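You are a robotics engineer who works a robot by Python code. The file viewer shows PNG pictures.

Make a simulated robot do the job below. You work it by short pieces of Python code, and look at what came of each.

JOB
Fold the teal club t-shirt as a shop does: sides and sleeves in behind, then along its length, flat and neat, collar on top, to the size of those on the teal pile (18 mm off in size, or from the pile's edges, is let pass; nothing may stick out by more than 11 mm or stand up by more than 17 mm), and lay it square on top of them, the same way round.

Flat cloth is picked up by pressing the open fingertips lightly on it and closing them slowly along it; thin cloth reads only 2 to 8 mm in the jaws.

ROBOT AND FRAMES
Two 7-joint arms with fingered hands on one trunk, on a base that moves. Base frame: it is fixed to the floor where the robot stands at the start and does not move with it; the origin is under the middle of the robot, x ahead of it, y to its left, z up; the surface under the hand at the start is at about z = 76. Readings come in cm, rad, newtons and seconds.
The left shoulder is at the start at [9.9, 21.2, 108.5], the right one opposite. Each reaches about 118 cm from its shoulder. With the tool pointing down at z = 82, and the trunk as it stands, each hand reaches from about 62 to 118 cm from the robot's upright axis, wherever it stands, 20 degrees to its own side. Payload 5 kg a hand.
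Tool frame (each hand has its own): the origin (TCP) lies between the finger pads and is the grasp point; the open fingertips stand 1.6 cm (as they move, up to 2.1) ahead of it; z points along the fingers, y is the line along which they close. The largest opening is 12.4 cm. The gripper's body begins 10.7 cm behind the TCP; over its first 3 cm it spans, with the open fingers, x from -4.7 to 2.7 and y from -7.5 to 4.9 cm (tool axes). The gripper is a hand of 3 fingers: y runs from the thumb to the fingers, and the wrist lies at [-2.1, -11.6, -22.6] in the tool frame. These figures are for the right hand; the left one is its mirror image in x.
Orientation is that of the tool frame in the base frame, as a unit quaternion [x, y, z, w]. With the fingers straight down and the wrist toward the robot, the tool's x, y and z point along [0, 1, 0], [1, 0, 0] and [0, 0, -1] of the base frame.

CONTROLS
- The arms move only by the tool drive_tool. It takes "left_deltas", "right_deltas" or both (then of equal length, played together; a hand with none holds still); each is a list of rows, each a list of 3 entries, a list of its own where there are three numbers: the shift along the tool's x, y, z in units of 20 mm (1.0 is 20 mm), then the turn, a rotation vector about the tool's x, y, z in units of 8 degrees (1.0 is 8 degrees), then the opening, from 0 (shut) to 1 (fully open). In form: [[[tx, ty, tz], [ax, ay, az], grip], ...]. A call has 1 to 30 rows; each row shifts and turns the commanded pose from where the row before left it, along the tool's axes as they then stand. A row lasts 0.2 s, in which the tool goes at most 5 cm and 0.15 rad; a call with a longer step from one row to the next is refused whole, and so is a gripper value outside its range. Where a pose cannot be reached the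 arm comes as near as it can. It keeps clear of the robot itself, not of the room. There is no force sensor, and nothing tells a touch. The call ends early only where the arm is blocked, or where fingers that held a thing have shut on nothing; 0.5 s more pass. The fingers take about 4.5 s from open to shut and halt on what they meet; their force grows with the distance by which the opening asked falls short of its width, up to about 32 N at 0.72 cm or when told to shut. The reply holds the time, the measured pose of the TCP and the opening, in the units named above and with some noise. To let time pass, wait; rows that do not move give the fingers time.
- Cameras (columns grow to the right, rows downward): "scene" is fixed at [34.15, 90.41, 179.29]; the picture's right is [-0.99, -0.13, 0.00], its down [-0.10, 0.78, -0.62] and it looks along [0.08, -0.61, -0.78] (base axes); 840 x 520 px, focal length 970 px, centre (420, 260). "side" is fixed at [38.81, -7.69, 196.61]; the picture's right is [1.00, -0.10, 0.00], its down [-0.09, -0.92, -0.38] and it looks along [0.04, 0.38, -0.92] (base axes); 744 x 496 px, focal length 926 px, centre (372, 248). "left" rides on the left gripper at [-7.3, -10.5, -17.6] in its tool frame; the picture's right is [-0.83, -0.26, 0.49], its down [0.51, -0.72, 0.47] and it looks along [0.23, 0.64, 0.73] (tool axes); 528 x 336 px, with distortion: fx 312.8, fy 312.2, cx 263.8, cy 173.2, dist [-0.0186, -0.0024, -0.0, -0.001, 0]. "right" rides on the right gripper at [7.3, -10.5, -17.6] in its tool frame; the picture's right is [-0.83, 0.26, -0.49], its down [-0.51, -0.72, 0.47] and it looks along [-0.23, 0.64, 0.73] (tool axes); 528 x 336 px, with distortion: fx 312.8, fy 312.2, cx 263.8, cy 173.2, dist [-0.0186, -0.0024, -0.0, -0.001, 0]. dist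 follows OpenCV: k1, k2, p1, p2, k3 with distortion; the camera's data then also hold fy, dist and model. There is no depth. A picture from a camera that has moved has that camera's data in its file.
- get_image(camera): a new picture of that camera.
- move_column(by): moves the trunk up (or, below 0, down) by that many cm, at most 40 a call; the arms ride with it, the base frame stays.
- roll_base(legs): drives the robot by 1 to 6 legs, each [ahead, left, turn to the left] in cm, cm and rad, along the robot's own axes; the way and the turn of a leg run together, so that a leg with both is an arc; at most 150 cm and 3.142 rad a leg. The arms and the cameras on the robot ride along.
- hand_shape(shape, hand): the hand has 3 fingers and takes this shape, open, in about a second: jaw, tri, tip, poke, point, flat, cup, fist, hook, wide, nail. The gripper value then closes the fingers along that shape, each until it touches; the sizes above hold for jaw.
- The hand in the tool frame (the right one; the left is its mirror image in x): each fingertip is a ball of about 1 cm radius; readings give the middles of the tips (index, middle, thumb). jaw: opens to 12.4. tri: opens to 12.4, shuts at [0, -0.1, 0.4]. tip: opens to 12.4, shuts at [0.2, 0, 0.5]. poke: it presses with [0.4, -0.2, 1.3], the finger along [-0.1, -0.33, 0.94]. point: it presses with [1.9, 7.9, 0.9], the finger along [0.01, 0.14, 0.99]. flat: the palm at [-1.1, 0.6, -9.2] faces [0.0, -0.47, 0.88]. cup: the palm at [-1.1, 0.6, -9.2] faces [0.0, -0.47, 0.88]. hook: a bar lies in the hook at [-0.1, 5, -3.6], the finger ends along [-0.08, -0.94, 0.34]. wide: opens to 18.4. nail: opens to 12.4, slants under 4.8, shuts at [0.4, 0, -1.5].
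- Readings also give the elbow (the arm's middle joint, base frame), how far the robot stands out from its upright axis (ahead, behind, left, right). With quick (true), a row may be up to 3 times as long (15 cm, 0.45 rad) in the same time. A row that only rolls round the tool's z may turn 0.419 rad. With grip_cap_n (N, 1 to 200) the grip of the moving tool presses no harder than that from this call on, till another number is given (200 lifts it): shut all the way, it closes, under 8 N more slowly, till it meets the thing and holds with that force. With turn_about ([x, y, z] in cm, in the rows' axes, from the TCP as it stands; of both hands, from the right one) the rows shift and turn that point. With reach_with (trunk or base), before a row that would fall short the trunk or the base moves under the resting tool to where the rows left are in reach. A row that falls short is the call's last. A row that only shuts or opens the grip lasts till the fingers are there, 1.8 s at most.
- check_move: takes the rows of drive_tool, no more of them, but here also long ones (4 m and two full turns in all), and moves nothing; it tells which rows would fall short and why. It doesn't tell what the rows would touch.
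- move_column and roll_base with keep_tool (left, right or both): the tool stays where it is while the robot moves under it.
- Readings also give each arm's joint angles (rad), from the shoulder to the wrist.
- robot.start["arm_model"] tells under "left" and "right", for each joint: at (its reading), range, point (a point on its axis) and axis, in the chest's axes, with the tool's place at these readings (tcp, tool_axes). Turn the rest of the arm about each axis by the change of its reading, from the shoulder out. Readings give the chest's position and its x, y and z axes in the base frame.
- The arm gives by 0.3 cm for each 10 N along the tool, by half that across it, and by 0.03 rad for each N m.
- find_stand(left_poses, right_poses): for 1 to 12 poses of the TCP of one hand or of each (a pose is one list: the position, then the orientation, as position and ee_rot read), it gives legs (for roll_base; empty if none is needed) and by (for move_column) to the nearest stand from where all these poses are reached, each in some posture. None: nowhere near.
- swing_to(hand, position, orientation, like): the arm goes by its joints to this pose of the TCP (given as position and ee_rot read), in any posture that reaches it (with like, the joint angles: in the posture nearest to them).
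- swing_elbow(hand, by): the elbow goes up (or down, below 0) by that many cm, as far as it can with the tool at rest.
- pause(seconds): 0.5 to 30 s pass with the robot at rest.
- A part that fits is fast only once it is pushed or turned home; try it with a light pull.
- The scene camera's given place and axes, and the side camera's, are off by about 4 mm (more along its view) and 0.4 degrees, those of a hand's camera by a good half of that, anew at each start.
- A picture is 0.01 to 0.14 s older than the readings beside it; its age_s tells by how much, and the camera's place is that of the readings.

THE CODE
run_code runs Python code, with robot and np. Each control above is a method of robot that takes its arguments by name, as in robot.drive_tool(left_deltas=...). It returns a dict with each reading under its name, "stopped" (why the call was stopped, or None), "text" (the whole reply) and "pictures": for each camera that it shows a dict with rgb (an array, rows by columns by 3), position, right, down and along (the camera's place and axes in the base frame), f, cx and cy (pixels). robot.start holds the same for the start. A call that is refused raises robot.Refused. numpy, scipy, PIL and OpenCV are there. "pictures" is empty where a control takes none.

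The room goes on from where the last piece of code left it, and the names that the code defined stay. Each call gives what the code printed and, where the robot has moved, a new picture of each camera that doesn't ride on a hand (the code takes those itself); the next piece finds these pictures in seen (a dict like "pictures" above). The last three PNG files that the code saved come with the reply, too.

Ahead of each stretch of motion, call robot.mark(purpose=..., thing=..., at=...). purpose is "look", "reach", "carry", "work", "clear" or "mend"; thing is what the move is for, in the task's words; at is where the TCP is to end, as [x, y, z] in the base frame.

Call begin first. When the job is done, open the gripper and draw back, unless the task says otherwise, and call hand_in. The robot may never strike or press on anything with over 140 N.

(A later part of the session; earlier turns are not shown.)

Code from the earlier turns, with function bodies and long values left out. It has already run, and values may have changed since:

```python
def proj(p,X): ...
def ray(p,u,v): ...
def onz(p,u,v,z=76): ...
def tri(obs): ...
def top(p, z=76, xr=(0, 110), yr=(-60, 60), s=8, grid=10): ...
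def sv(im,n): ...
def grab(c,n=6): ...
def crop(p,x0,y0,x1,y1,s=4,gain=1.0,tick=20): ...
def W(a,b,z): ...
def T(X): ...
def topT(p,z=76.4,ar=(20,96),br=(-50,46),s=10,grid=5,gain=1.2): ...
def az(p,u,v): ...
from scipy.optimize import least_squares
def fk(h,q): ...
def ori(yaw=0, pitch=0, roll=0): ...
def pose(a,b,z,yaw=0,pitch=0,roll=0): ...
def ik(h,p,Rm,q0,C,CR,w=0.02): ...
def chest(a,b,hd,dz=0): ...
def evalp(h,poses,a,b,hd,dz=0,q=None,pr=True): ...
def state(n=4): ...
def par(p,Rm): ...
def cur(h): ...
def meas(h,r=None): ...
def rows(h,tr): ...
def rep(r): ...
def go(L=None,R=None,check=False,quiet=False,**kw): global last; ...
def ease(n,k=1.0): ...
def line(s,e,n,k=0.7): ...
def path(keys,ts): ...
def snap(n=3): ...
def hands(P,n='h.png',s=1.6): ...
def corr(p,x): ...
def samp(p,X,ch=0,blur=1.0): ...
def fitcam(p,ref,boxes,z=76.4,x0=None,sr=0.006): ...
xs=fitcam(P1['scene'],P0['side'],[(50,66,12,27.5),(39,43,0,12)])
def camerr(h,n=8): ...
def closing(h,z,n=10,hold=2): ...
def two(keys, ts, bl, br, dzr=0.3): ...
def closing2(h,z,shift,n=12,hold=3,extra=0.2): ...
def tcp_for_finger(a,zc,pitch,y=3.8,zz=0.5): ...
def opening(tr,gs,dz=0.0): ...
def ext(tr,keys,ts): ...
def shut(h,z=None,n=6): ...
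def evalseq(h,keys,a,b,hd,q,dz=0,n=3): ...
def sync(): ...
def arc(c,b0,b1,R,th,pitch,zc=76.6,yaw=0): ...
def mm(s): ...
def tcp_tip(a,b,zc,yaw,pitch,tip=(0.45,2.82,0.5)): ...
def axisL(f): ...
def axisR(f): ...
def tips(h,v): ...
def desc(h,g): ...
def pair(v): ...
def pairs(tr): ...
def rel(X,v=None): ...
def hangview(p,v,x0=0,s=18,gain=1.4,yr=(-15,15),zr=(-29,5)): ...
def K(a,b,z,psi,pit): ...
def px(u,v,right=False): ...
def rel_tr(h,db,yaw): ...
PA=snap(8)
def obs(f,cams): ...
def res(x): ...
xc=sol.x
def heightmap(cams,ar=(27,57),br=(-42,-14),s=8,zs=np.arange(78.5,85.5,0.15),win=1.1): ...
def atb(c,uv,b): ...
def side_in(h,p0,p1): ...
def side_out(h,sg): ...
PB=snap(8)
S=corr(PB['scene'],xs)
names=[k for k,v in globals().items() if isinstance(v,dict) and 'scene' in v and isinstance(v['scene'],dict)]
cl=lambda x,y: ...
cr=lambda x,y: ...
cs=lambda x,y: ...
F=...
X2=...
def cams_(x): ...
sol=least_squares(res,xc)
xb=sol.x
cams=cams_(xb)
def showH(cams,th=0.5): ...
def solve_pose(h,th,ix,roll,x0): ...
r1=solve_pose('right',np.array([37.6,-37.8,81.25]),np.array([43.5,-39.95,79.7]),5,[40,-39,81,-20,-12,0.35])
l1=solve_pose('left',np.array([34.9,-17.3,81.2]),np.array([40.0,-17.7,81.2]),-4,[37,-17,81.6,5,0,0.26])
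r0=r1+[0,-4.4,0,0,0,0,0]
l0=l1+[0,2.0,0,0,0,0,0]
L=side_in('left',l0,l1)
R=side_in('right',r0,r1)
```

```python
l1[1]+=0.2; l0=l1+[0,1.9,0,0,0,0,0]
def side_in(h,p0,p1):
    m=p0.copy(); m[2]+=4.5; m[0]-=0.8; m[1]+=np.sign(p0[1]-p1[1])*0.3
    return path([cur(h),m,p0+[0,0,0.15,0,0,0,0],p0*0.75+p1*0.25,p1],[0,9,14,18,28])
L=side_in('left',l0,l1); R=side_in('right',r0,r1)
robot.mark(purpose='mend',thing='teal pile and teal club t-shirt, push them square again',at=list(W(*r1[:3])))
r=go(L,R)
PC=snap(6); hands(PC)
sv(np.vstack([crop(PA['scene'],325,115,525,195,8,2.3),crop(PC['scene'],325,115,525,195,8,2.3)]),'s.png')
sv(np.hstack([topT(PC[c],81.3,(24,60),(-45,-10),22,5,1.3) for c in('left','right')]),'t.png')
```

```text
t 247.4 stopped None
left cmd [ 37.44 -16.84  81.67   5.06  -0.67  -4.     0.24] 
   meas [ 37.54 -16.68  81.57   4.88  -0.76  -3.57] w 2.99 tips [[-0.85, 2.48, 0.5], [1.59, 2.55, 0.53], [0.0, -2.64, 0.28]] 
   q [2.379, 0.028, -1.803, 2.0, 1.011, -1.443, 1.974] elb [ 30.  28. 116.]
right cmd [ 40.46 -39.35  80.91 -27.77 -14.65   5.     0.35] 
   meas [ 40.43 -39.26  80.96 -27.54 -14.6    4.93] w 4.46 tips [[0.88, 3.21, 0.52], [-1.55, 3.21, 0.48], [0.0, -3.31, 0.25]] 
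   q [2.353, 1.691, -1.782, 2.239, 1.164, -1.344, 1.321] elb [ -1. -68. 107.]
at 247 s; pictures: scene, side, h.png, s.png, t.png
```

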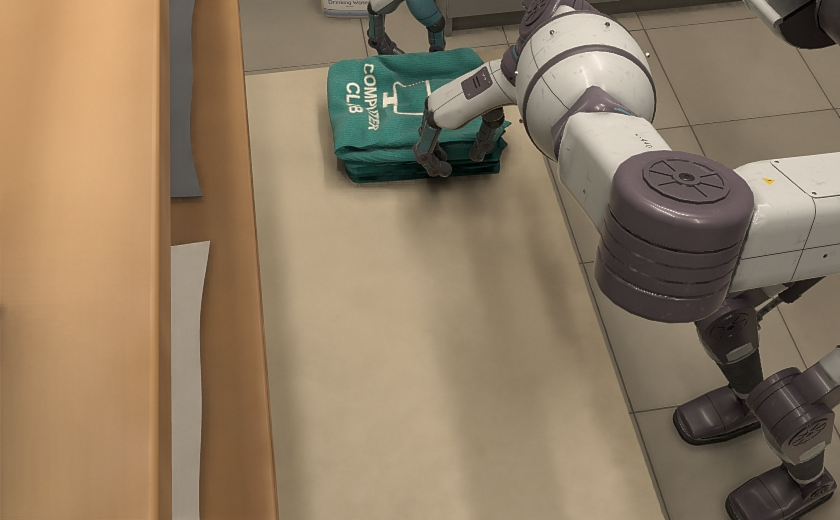

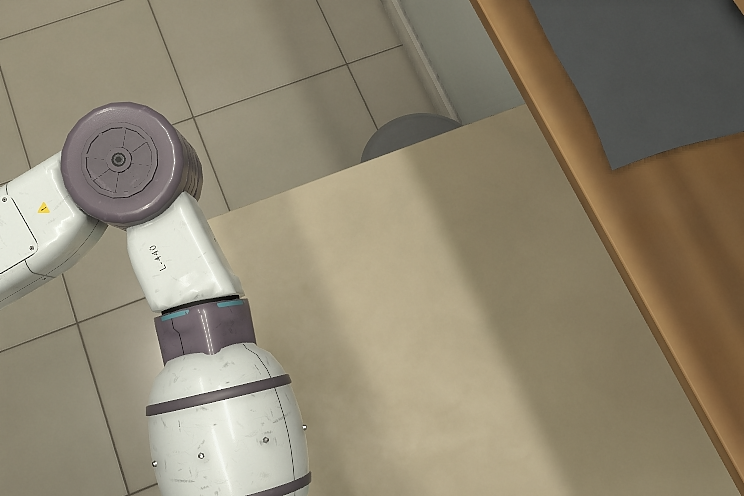

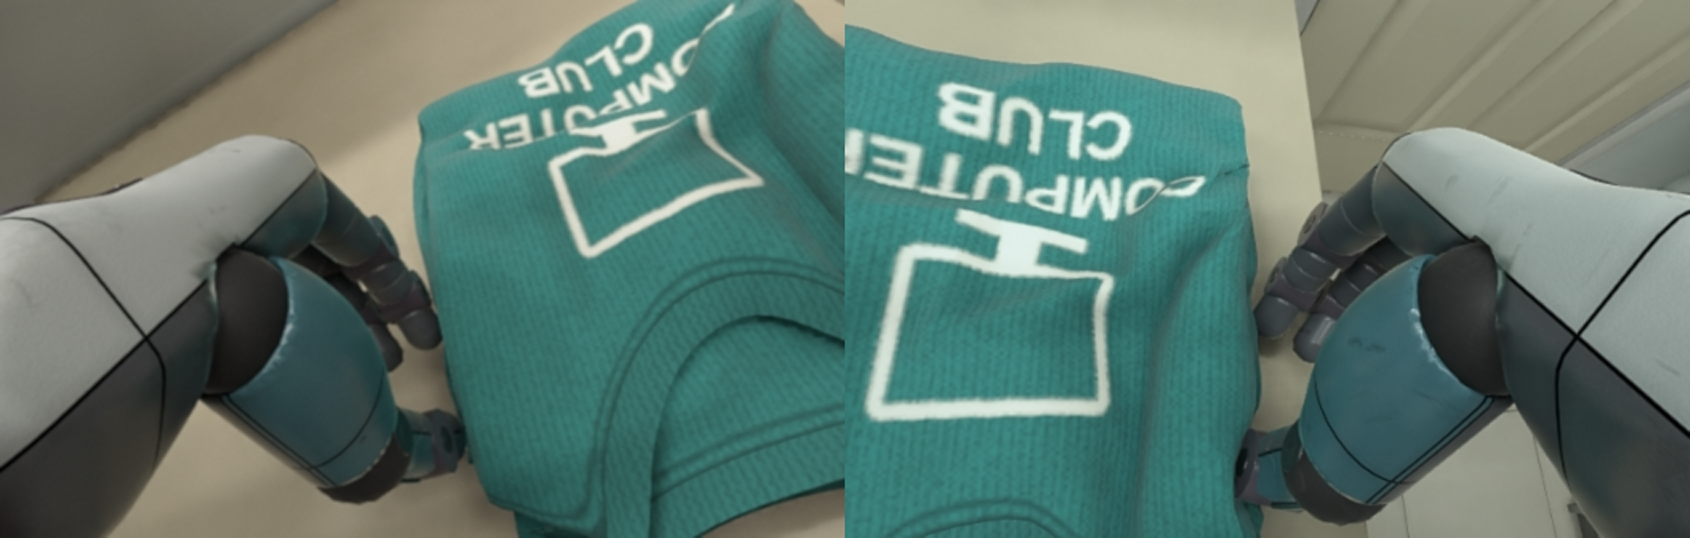

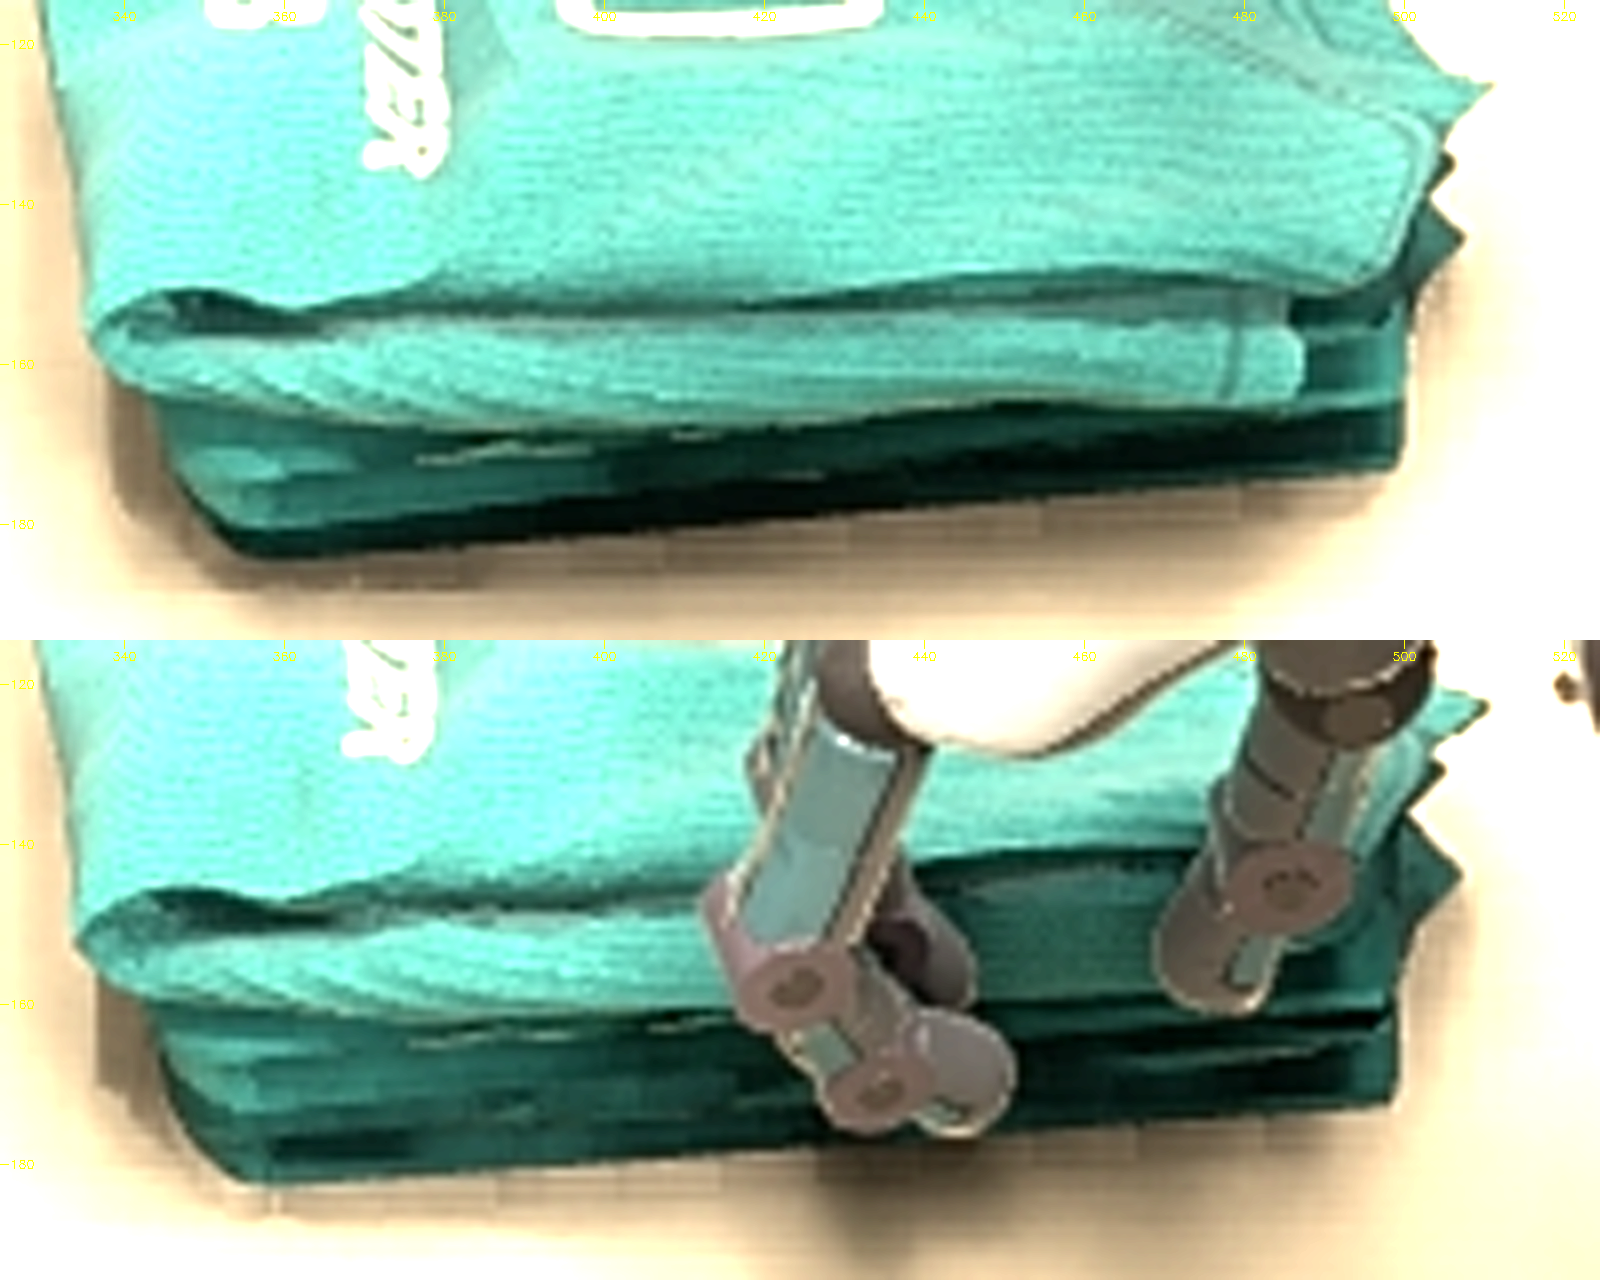

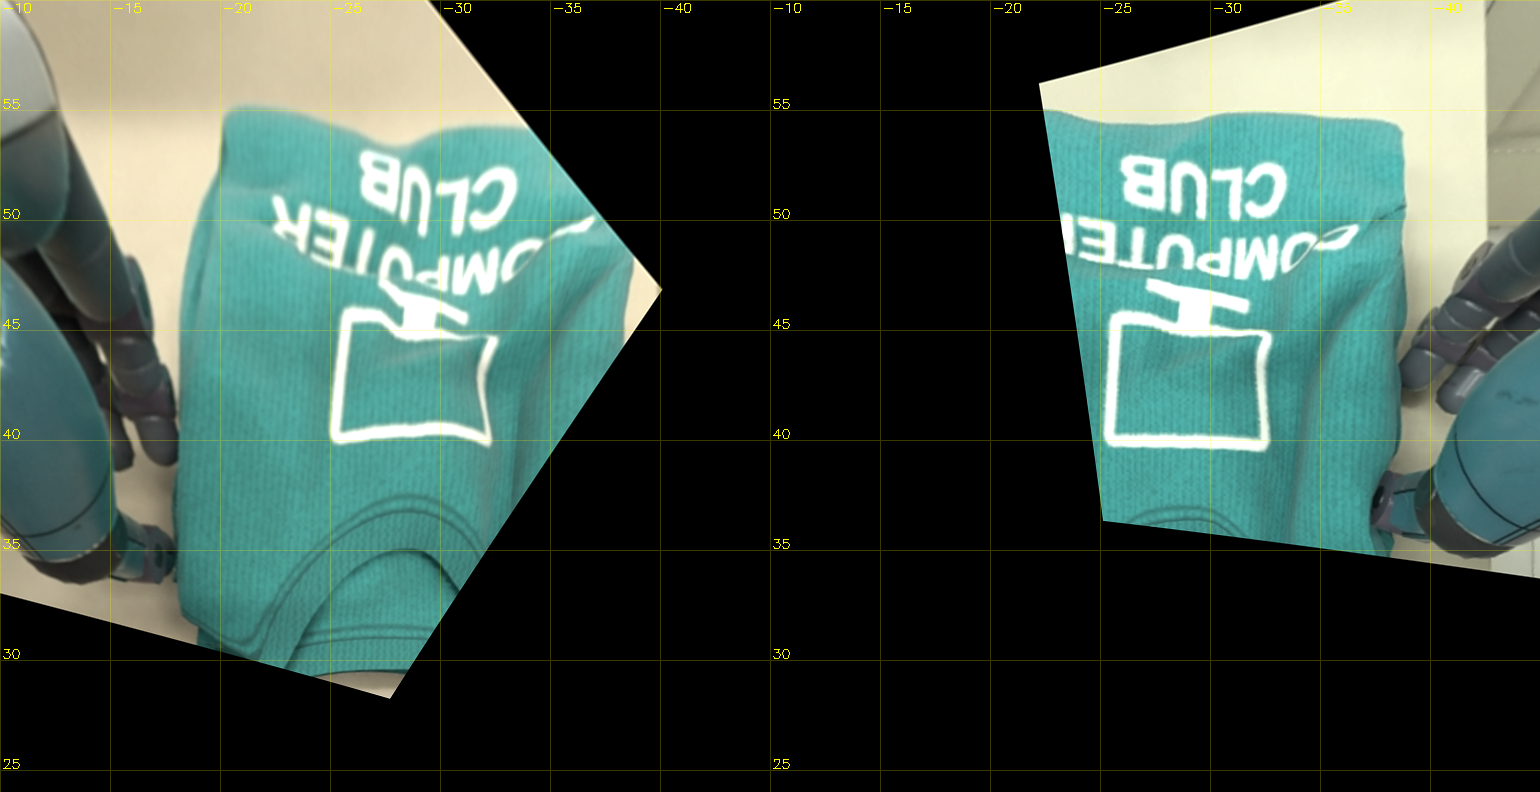

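```python
r2=solve_pose('right',np.array([37.6,-37.7,81.25]),np.array([43.5,-38.85,79.5]),5,[40,-39,81,-20,-12,0.35]); r2[6]=cur('right')[6]
print(r2.round(2),np.round(tips('right',r2),1))
r=go(None,line(cur('right'),r2,7))
PC=snap(6); hands(PC)
sv(np.vstack([crop(PA['scene'],325,115,525,195,8,2.3),crop(PC['scene'],325,115,525,195,8,2.3)]),'s.png')
```

```text
[ 40.55 -38.77  80.81 -19.13 -17.07   5.     0.35] [[ 43.6 -38.9  79.5]
 [ 42.7 -41.2  79.3]
 [ 37.5 -37.7  81.3]]
t 249.2 stopped None
left cmd [ 37.44 -16.84  81.67   5.06  -0.67  -4.     0.24] 
   meas [ 37.53 -16.67  81.56   4.88  -0.76  -3.57] w 2.99 tips [[-0.85, 2.48, 0.5], [1.59, 2.55, 0.53], [0.0, -2.64, 0.28]] 
   q [2.379, 0.03, -1.803, 2.002, 1.011, -1.443, 1.974] elb [ 30.  28. 116.]
right cmd [ 40.55 -38.77  80.81 -19.13 -17.07   5.     0.35] 
   meas [ 40.51 -38.76  80.83 -19.17 -16.88   4.88] w 4.56 tips [[0.79, 3.25, 0.45], [-1.55, 3.21, 0.48], [0.0, -3.31, 0.25]] 
   q [2.34, 1.681, -1.77, 2.204, 1.239, -1.304, 1.148] elb [ -0. -68. 108.]
at 249 s; pictures: scene, side, h.png, s.png
```

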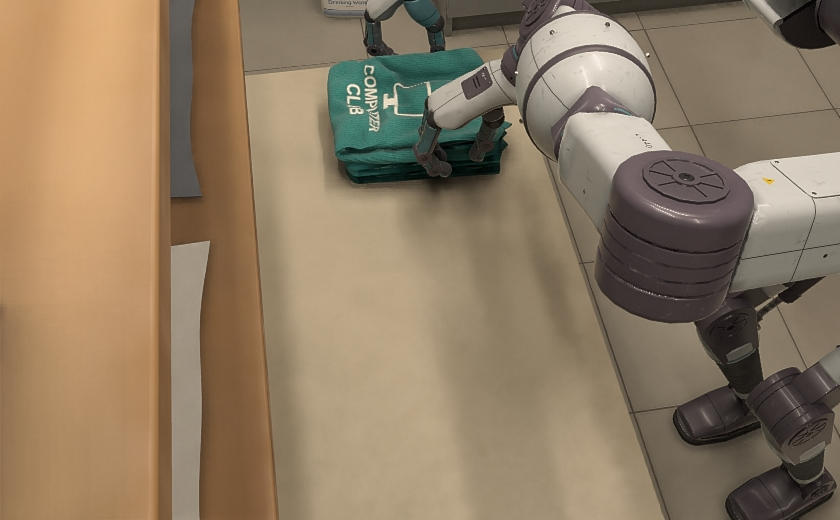

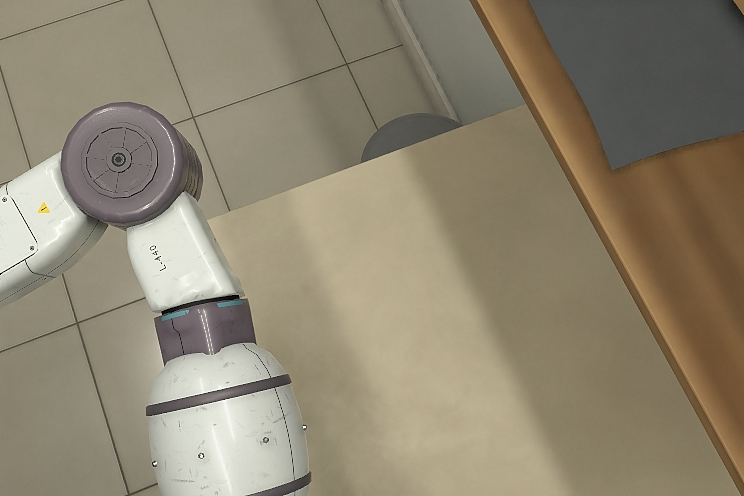

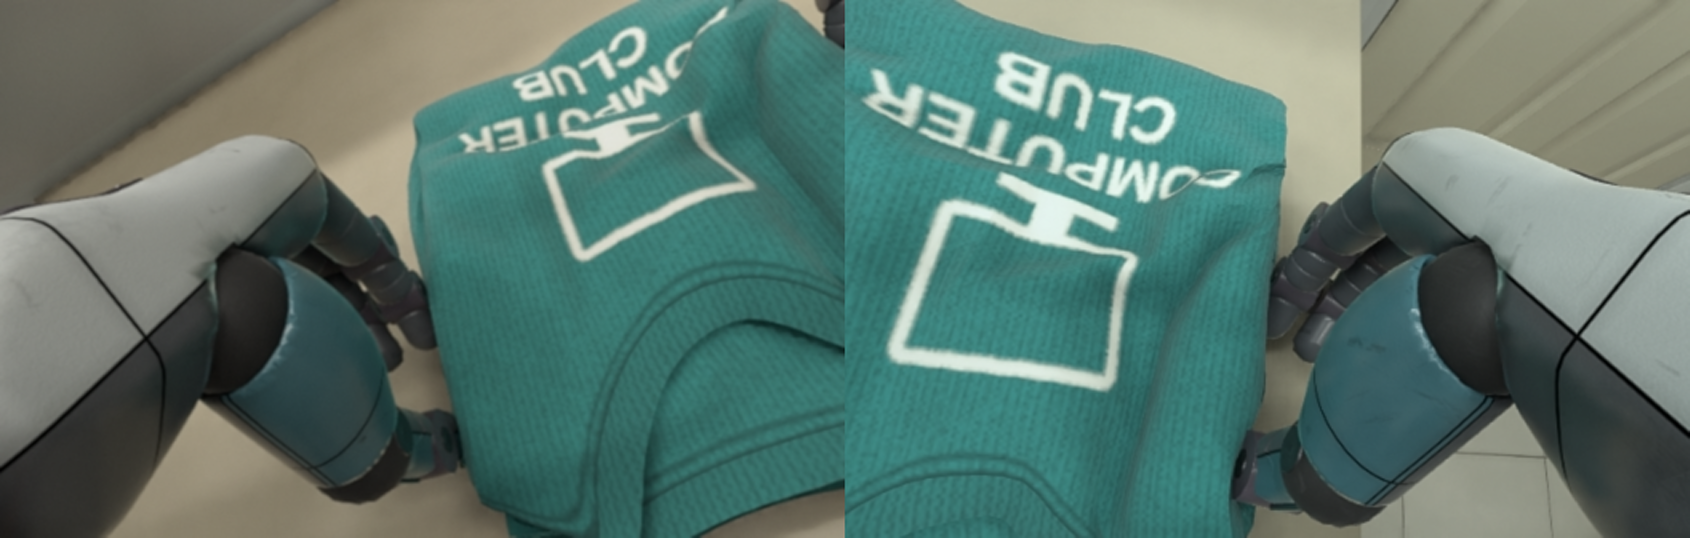

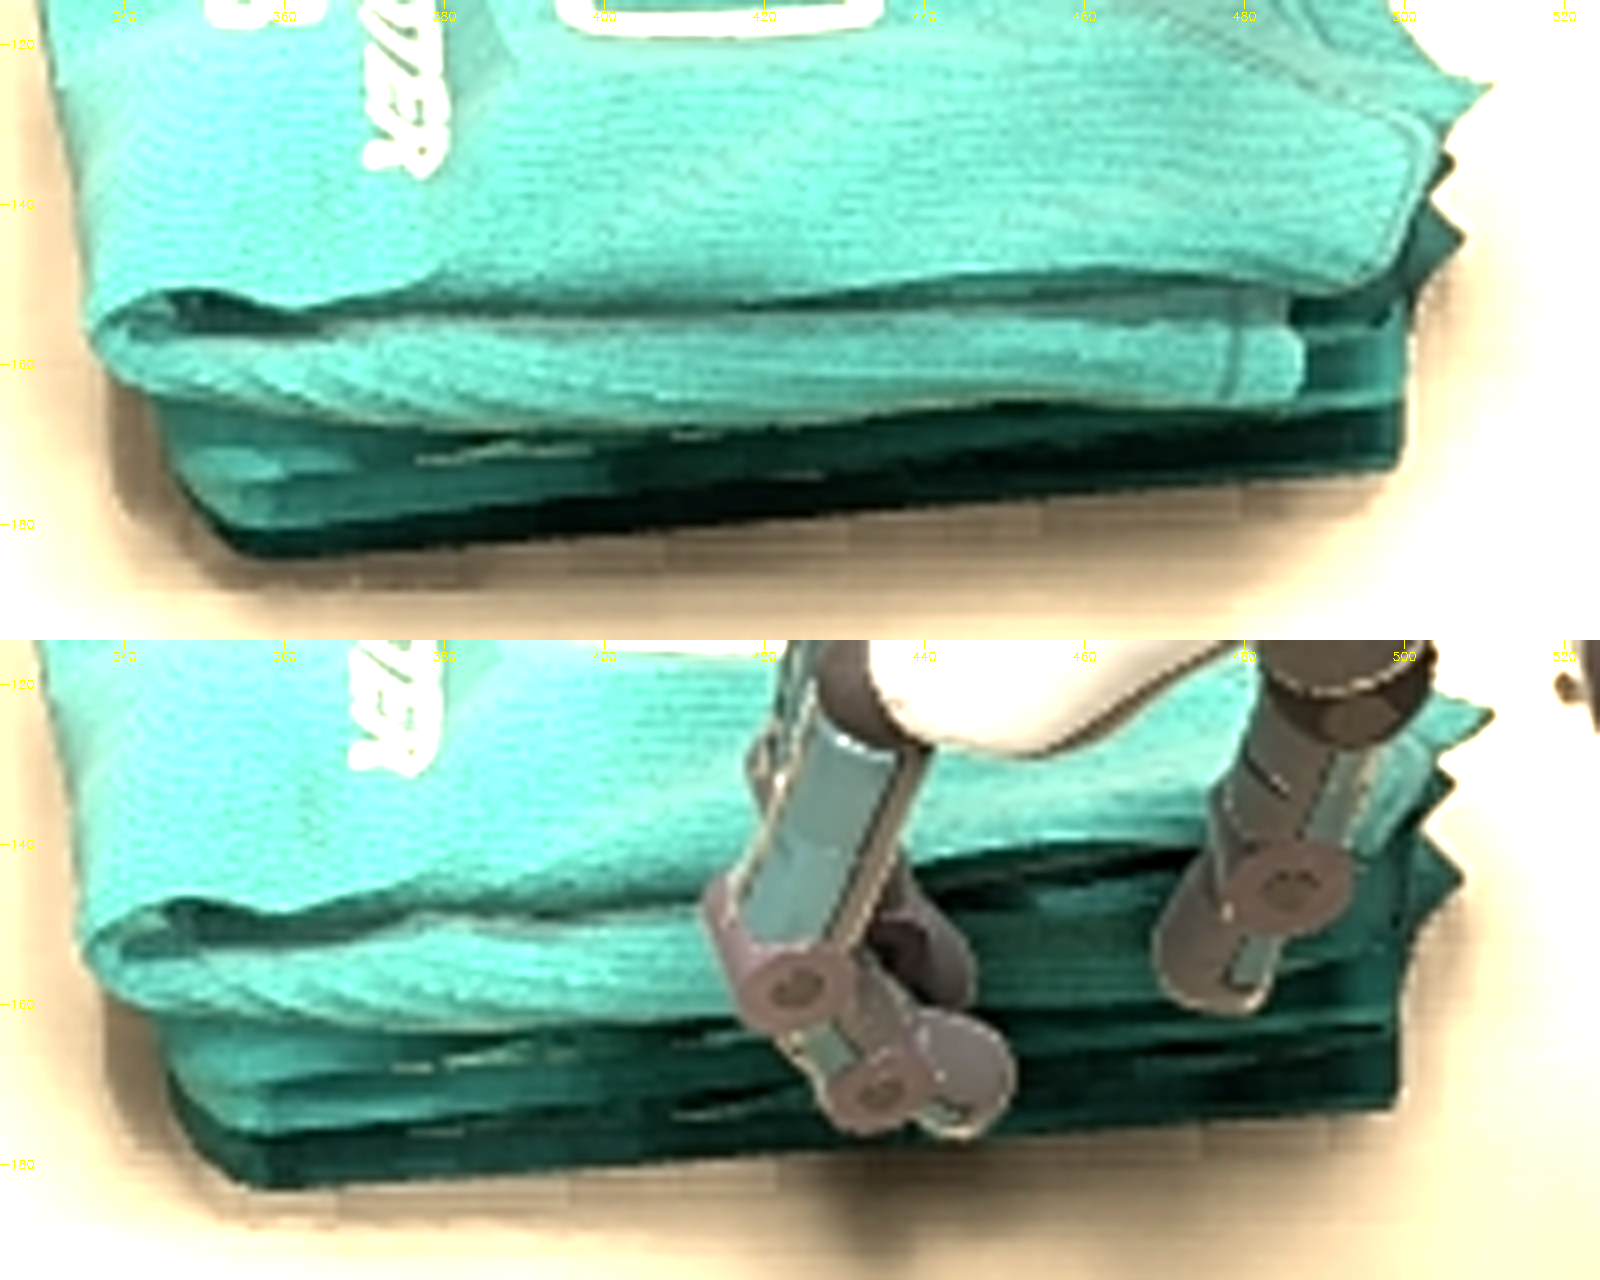

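```python
r3=solve_pose('right',np.array([38.0,-37.45,81.3]),np.array([44.0,-38.12,79.45]),5,[40,-39,81,-20,-12,0.35]); r3[6]=cur('right')[6]
print(r3.round(2),np.round(tips('right',r3),1))
r=go(None,line(cur('right'),r3,6))
PC=snap(6); hands(PC)
sv(np.vstack([crop(PA['scene'],325,115,525,195,8,2.3),crop(PC['scene'],325,115,525,195,8,2.3)]),'s.png')
```

```text
[ 41.04 -38.28  80.81 -14.43 -17.88   5.     0.35] [[ 44.1 -38.1  79.4]
 [ 43.4 -40.5  79.2]
 [ 37.9 -37.4  81.3]]
t 250.7 stopped None
left cmd [ 37.44 -16.84  81.67   5.06  -0.67  -4.     0.24] 
   meas [ 37.52 -16.68  81.57   4.88  -0.76  -3.57] w 2.99 tips [[-0.85, 2.48, 0.5], [1.59, 2.55, 0.53], [0.0, -2.64, 0.28]] 
   q [2.379, 0.03, -1.803, 2.002, 1.011, -1.443, 1.974] elb [ 30.  28. 116.]
right cmd [ 41.04 -38.28  80.81 -14.43 -17.88   5.     0.35] 
   meas [ 41.02 -38.29  80.9  -14.57 -17.9    5.18] w 4.35 tips [[0.95, 3.12, 0.67], [-1.55, 3.21, 0.48], [0.0, -3.31, 0.25]] 
   q [2.334, 1.662, -1.761, 2.176, 1.283, -1.285, 1.059] elb [  0. -68. 108.]
at 251 s; pictures: scene, side, h.png, s.png
```

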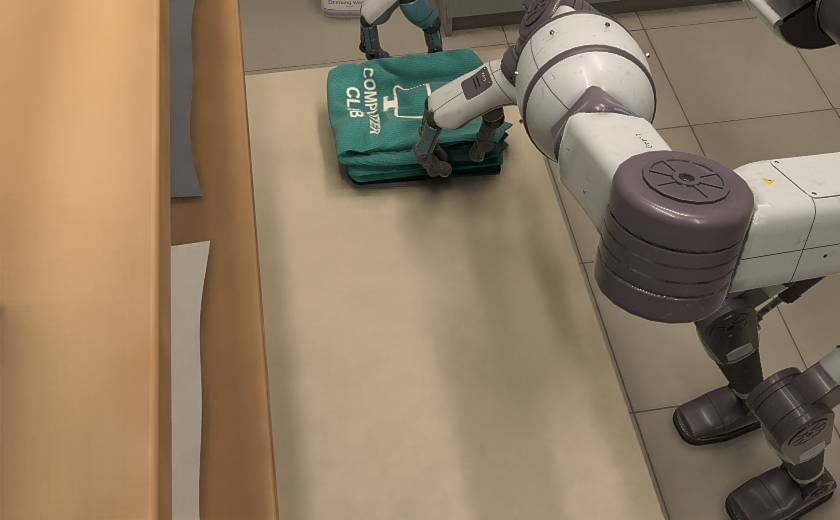

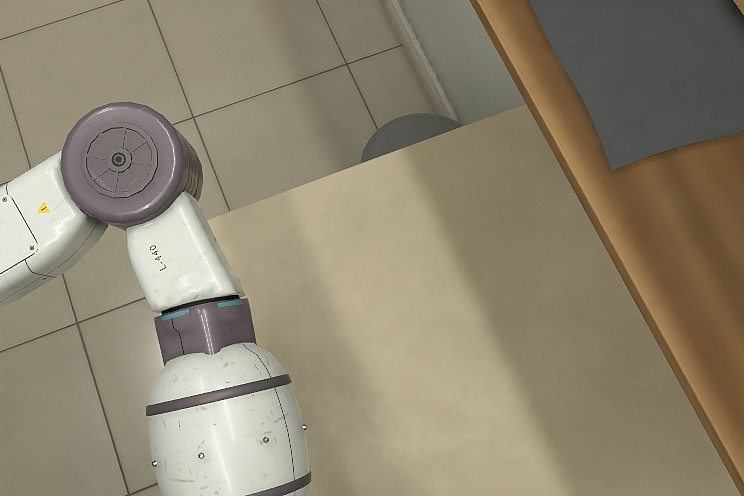

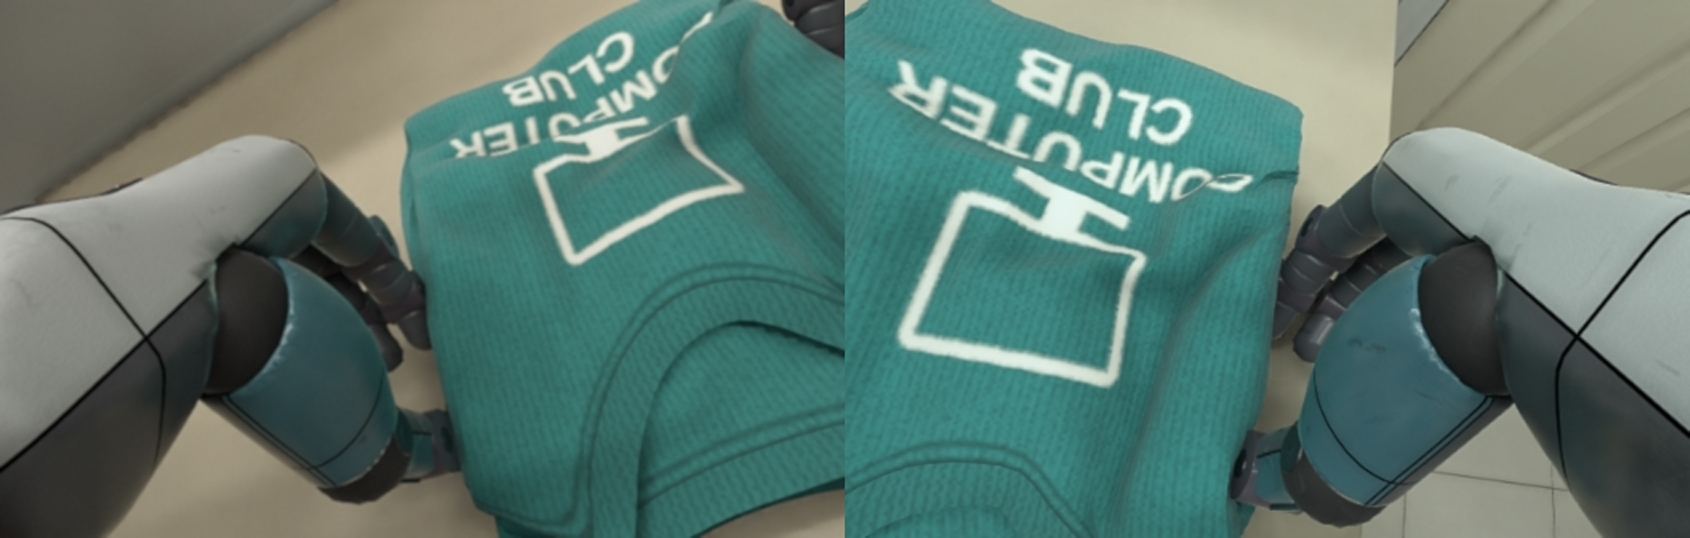

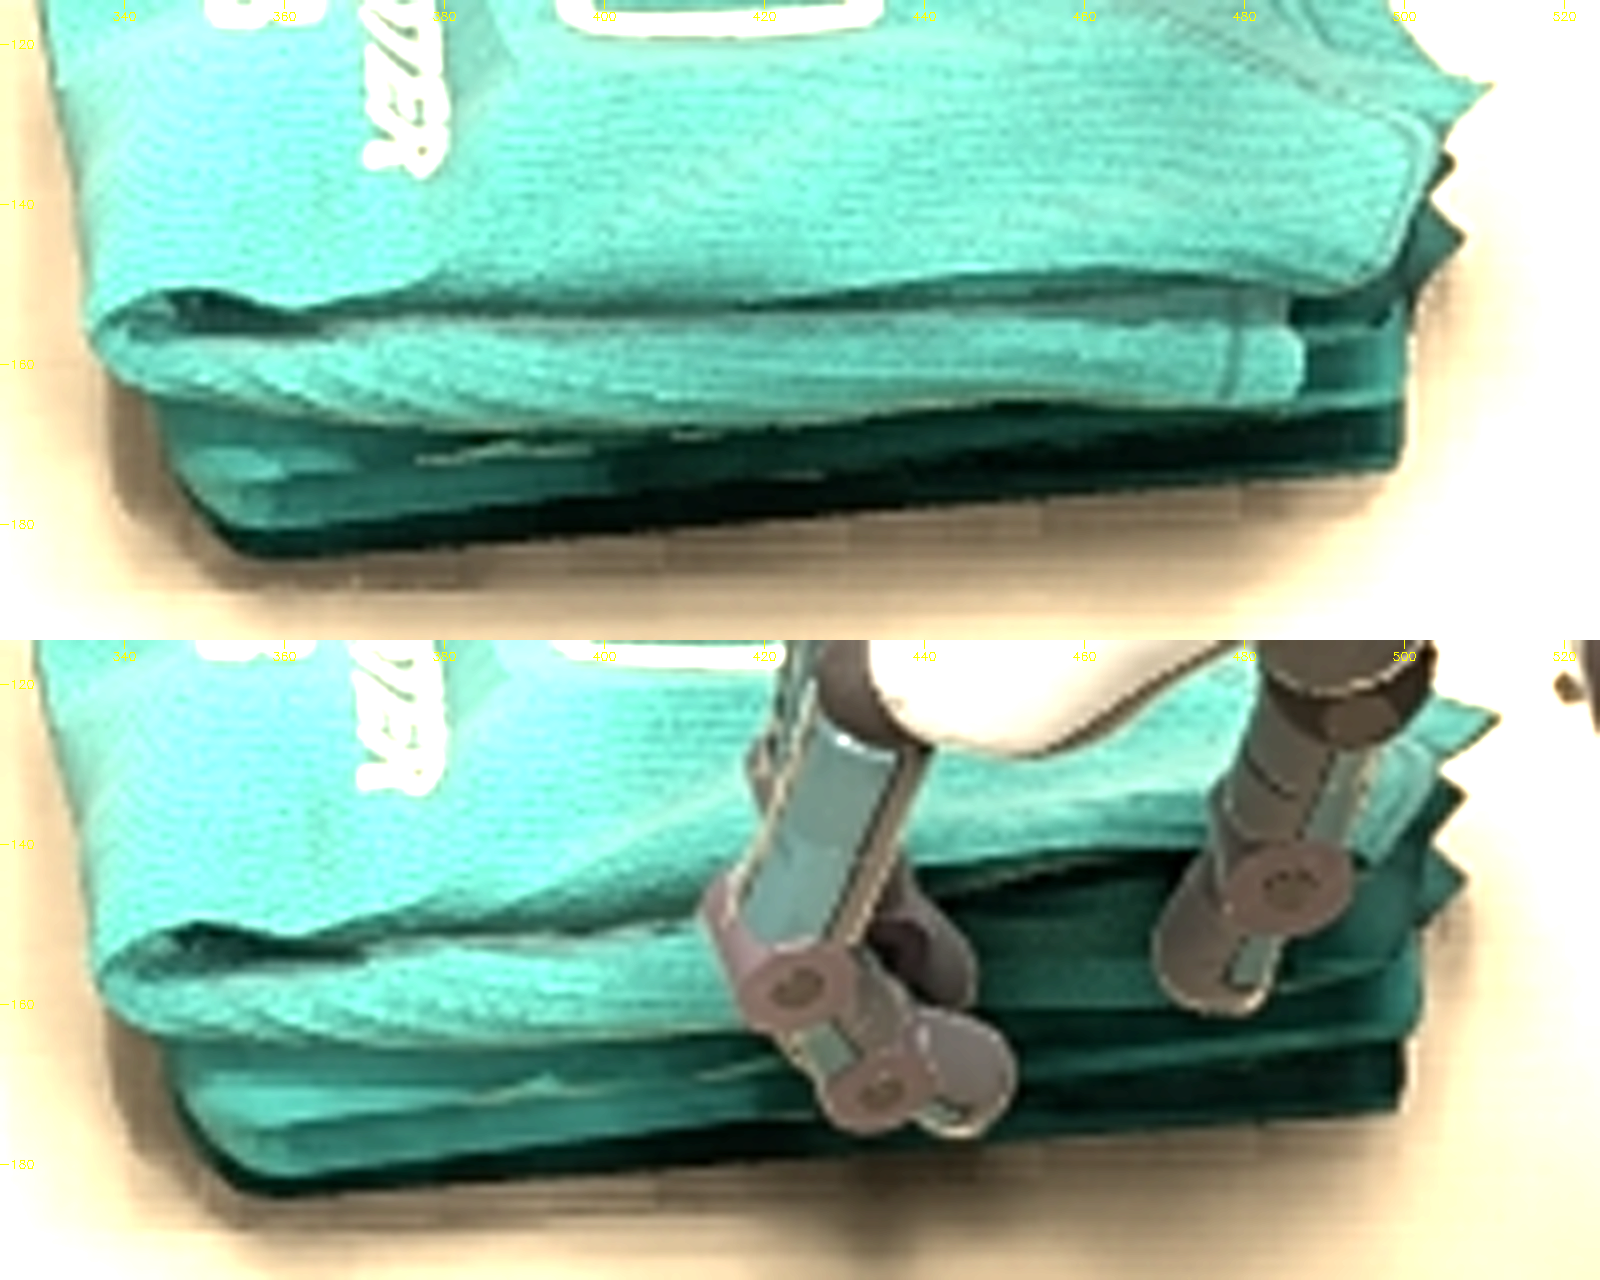

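```python
def side_out(h,sg,e):
    s=cur(h); k2=s+[-0.5,sg*3.8,5,0,0,0,0]; k2[3:6]=0.7*s[3:6]+0.3*np.array(e[3:6])
    return path([s,s+[0,sg*2.0,0.4,0,0,0,0],k2,np.array(e)],[0,6,10,19])
L=side_out('left',1,[33.5,-14,97,-14,-12,0,0.24]); R=side_out('right',-1,[36,-42,96,10,-14,0,0.24])
r=go(L,R,check=True)
if 'every row is in reach' in r['text']:
    robot.mark(purpose='clear',thing='teal club t-shirt, hands off its sides',at=list(W(*L[-1,:3])))
    r=go(L,R)
    PD=snap(8); hands(PD)
    sv(crop(PD['scene'],310,30,550,200,6,1.7),'s.png')
    sv(np.hstack([topT(corr(PD[c],x),81.0,(24,60),(-45,-10),22,5,1.3) for c,x in(('left',xb[:6]),('right',xb[6:]))]),'t.png')
```

```text
every row is in reach
left fingertips at the last pose, as now bent (base frame): [[38.6, -4.4, 95.9], [38.5, -2.0, 95.9], [33.6, -3.8, 97.2]]
right fingertips at the last pose, as now bent (base frame): [[48.7, -27.8, 94.7], [49.9, -29.9, 94.8], [43.6, -31.3, 96.5]]
t 255.3 stopped None
left cmd [ 33.5  -14.    97.   -14.   -12.     0.     0.24] 
   meas [ 33.55 -13.93  96.89 -14.07 -12.26   0.2 ] w 2.99 tips [[-0.85, 2.48, 0.5], [1.59, 2.55, 0.53], [0.0, -2.64, 0.28]] 
   q [2.541, 0.155, -1.574, 1.988, 1.466, -1.407, 1.419] elb [ 26.  34. 124.]
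right cmd [ 36.   -42.    96.    10.   -14.     0.     0.24] 
   meas [ 36.01 -41.94  96.04  10.18 -14.04   0.27] w 3.0 tips [[0.76, 2.51, 0.48], [-1.46, 2.48, 0.51], [0.03, -2.5, 0.28]] 
   q [2.498, 1.766, -1.522, 2.206, 1.548, -1.52, 0.469] elb [ -4. -68. 107.]
at 255 s; pictures: scene, side, h.png, s.png, t.png
```

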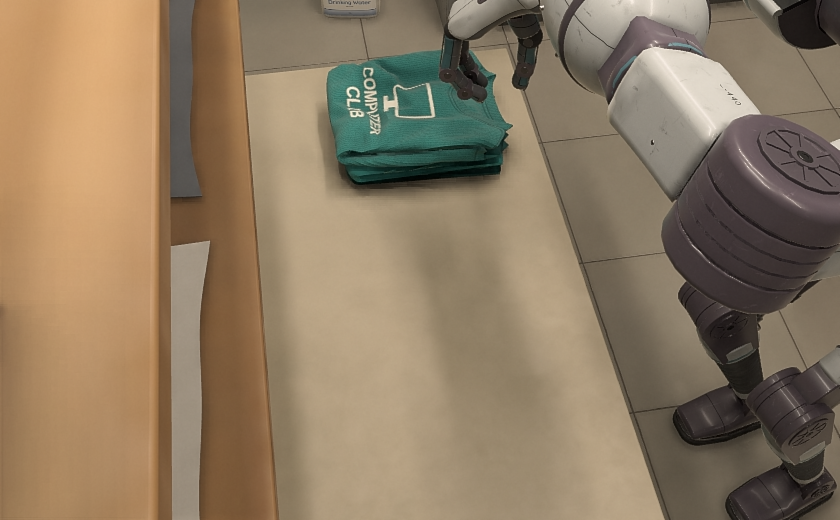

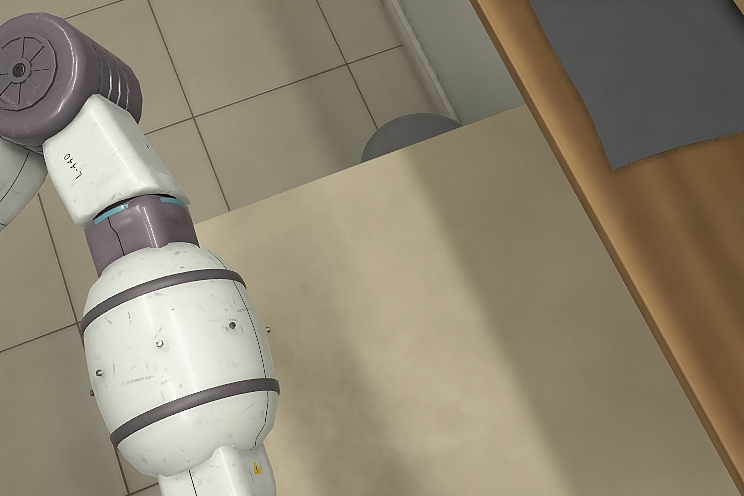

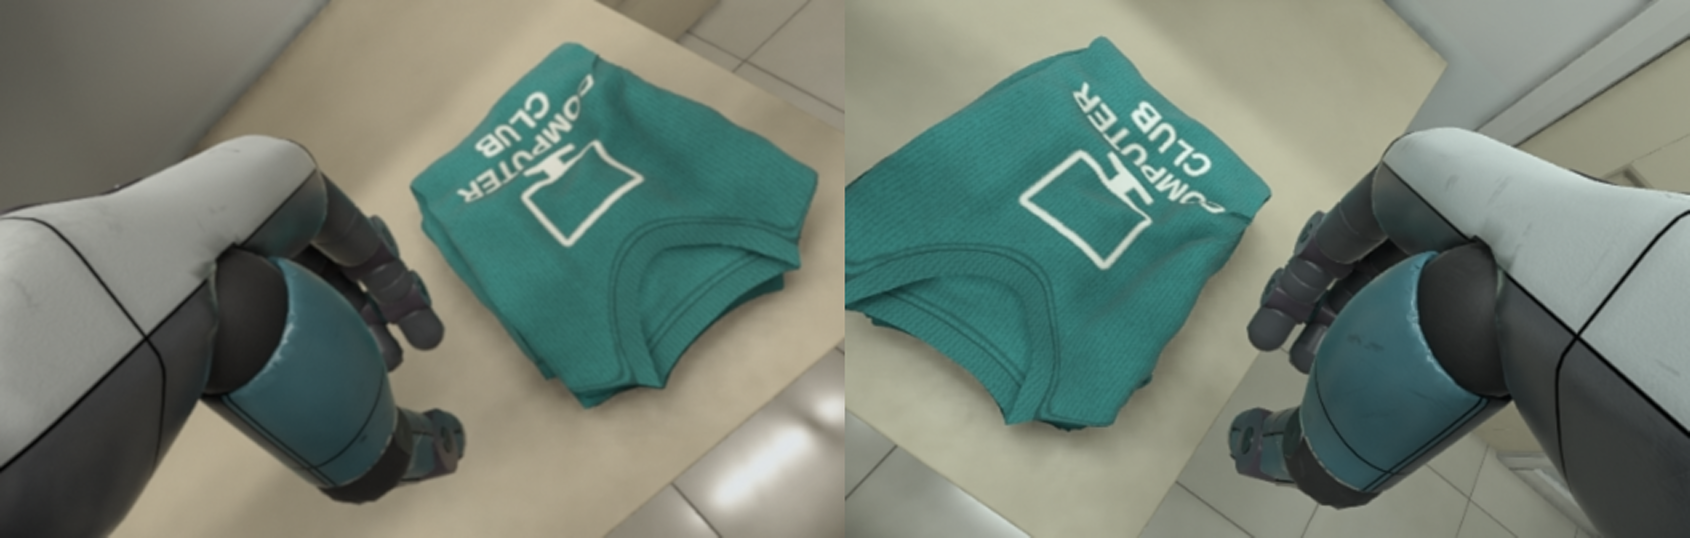

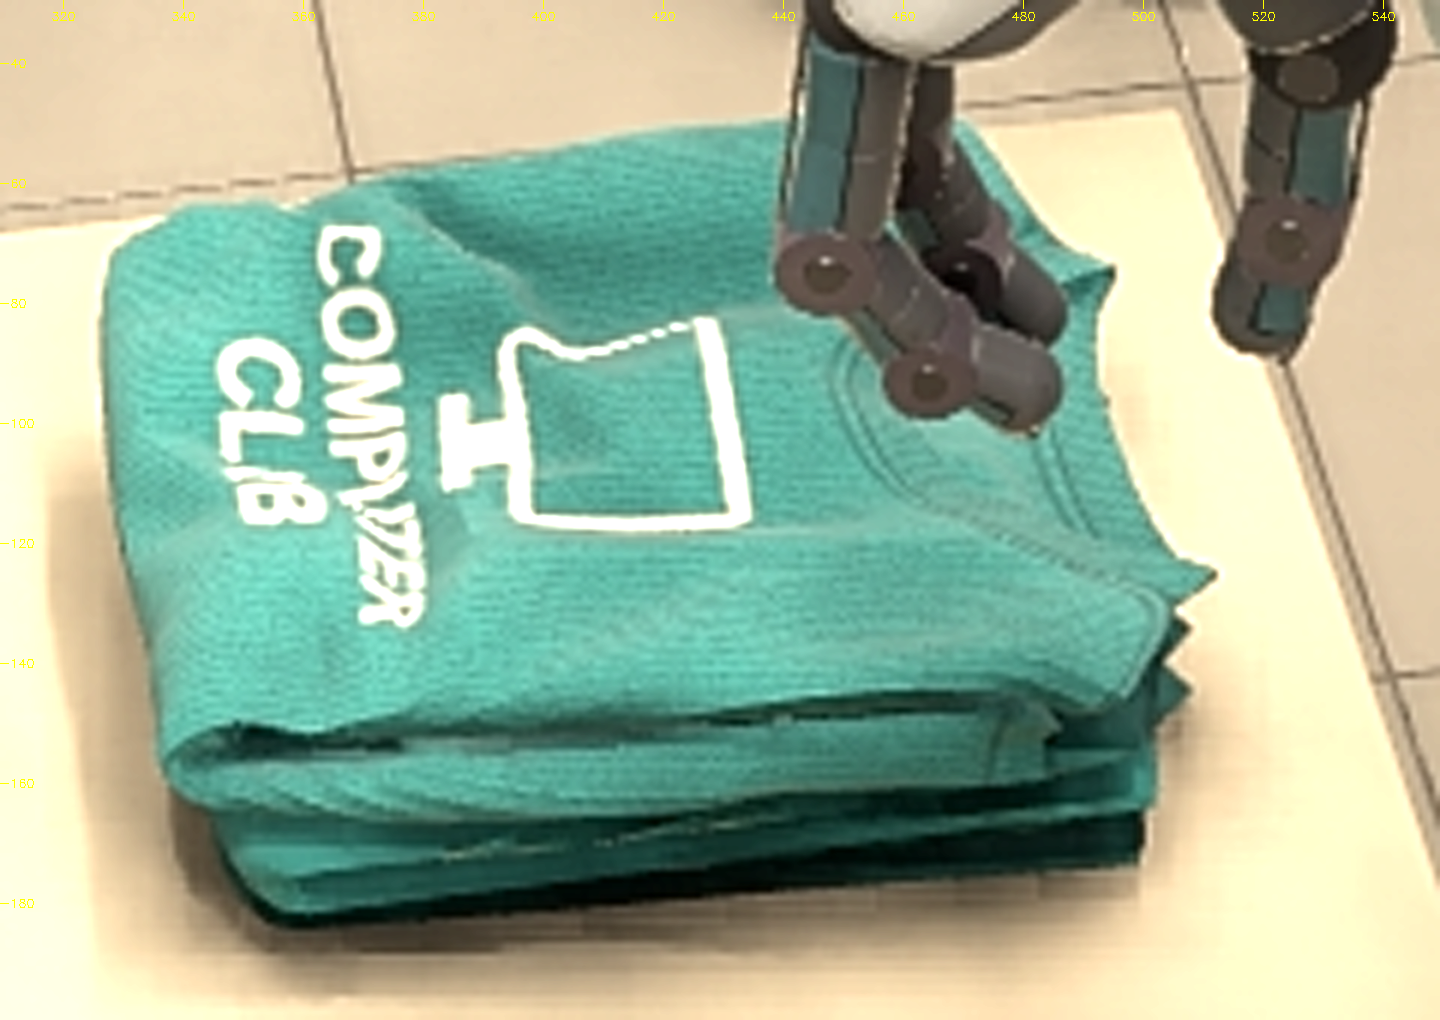

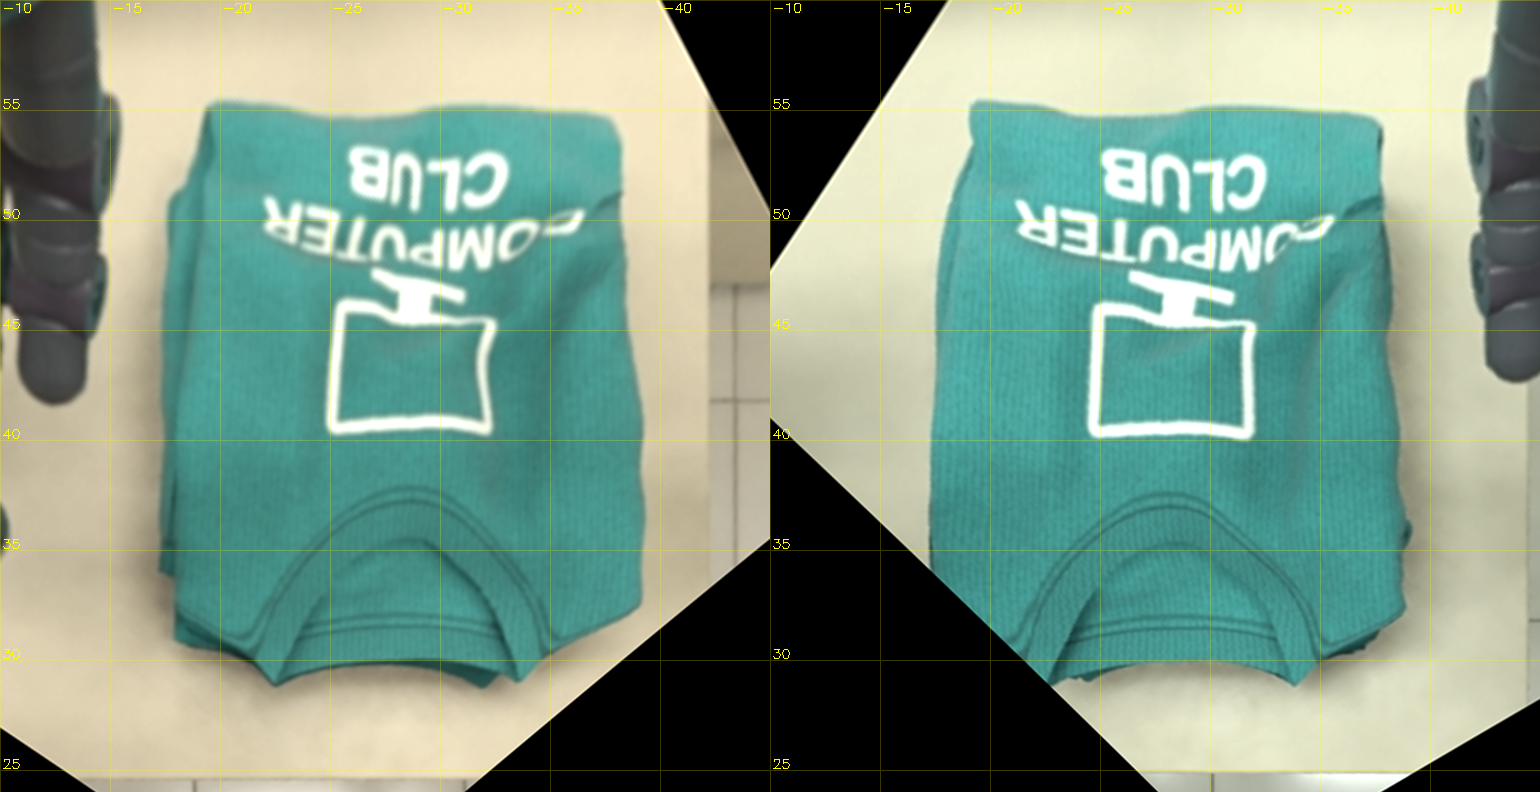

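```python
S=corr(PD['scene'],xs)
sv(crop(PD['left'],245,15,520,265,5,1.5),'l.png')
sv(crop(PD['right'],0,15,280,280,5,1.5),'r.png')
sv(crop(PD['scene'],315,35,525,195,7,1.7),'s.png')
```

```text
at 255 s; pictures: l.png, r.png, s.png
```

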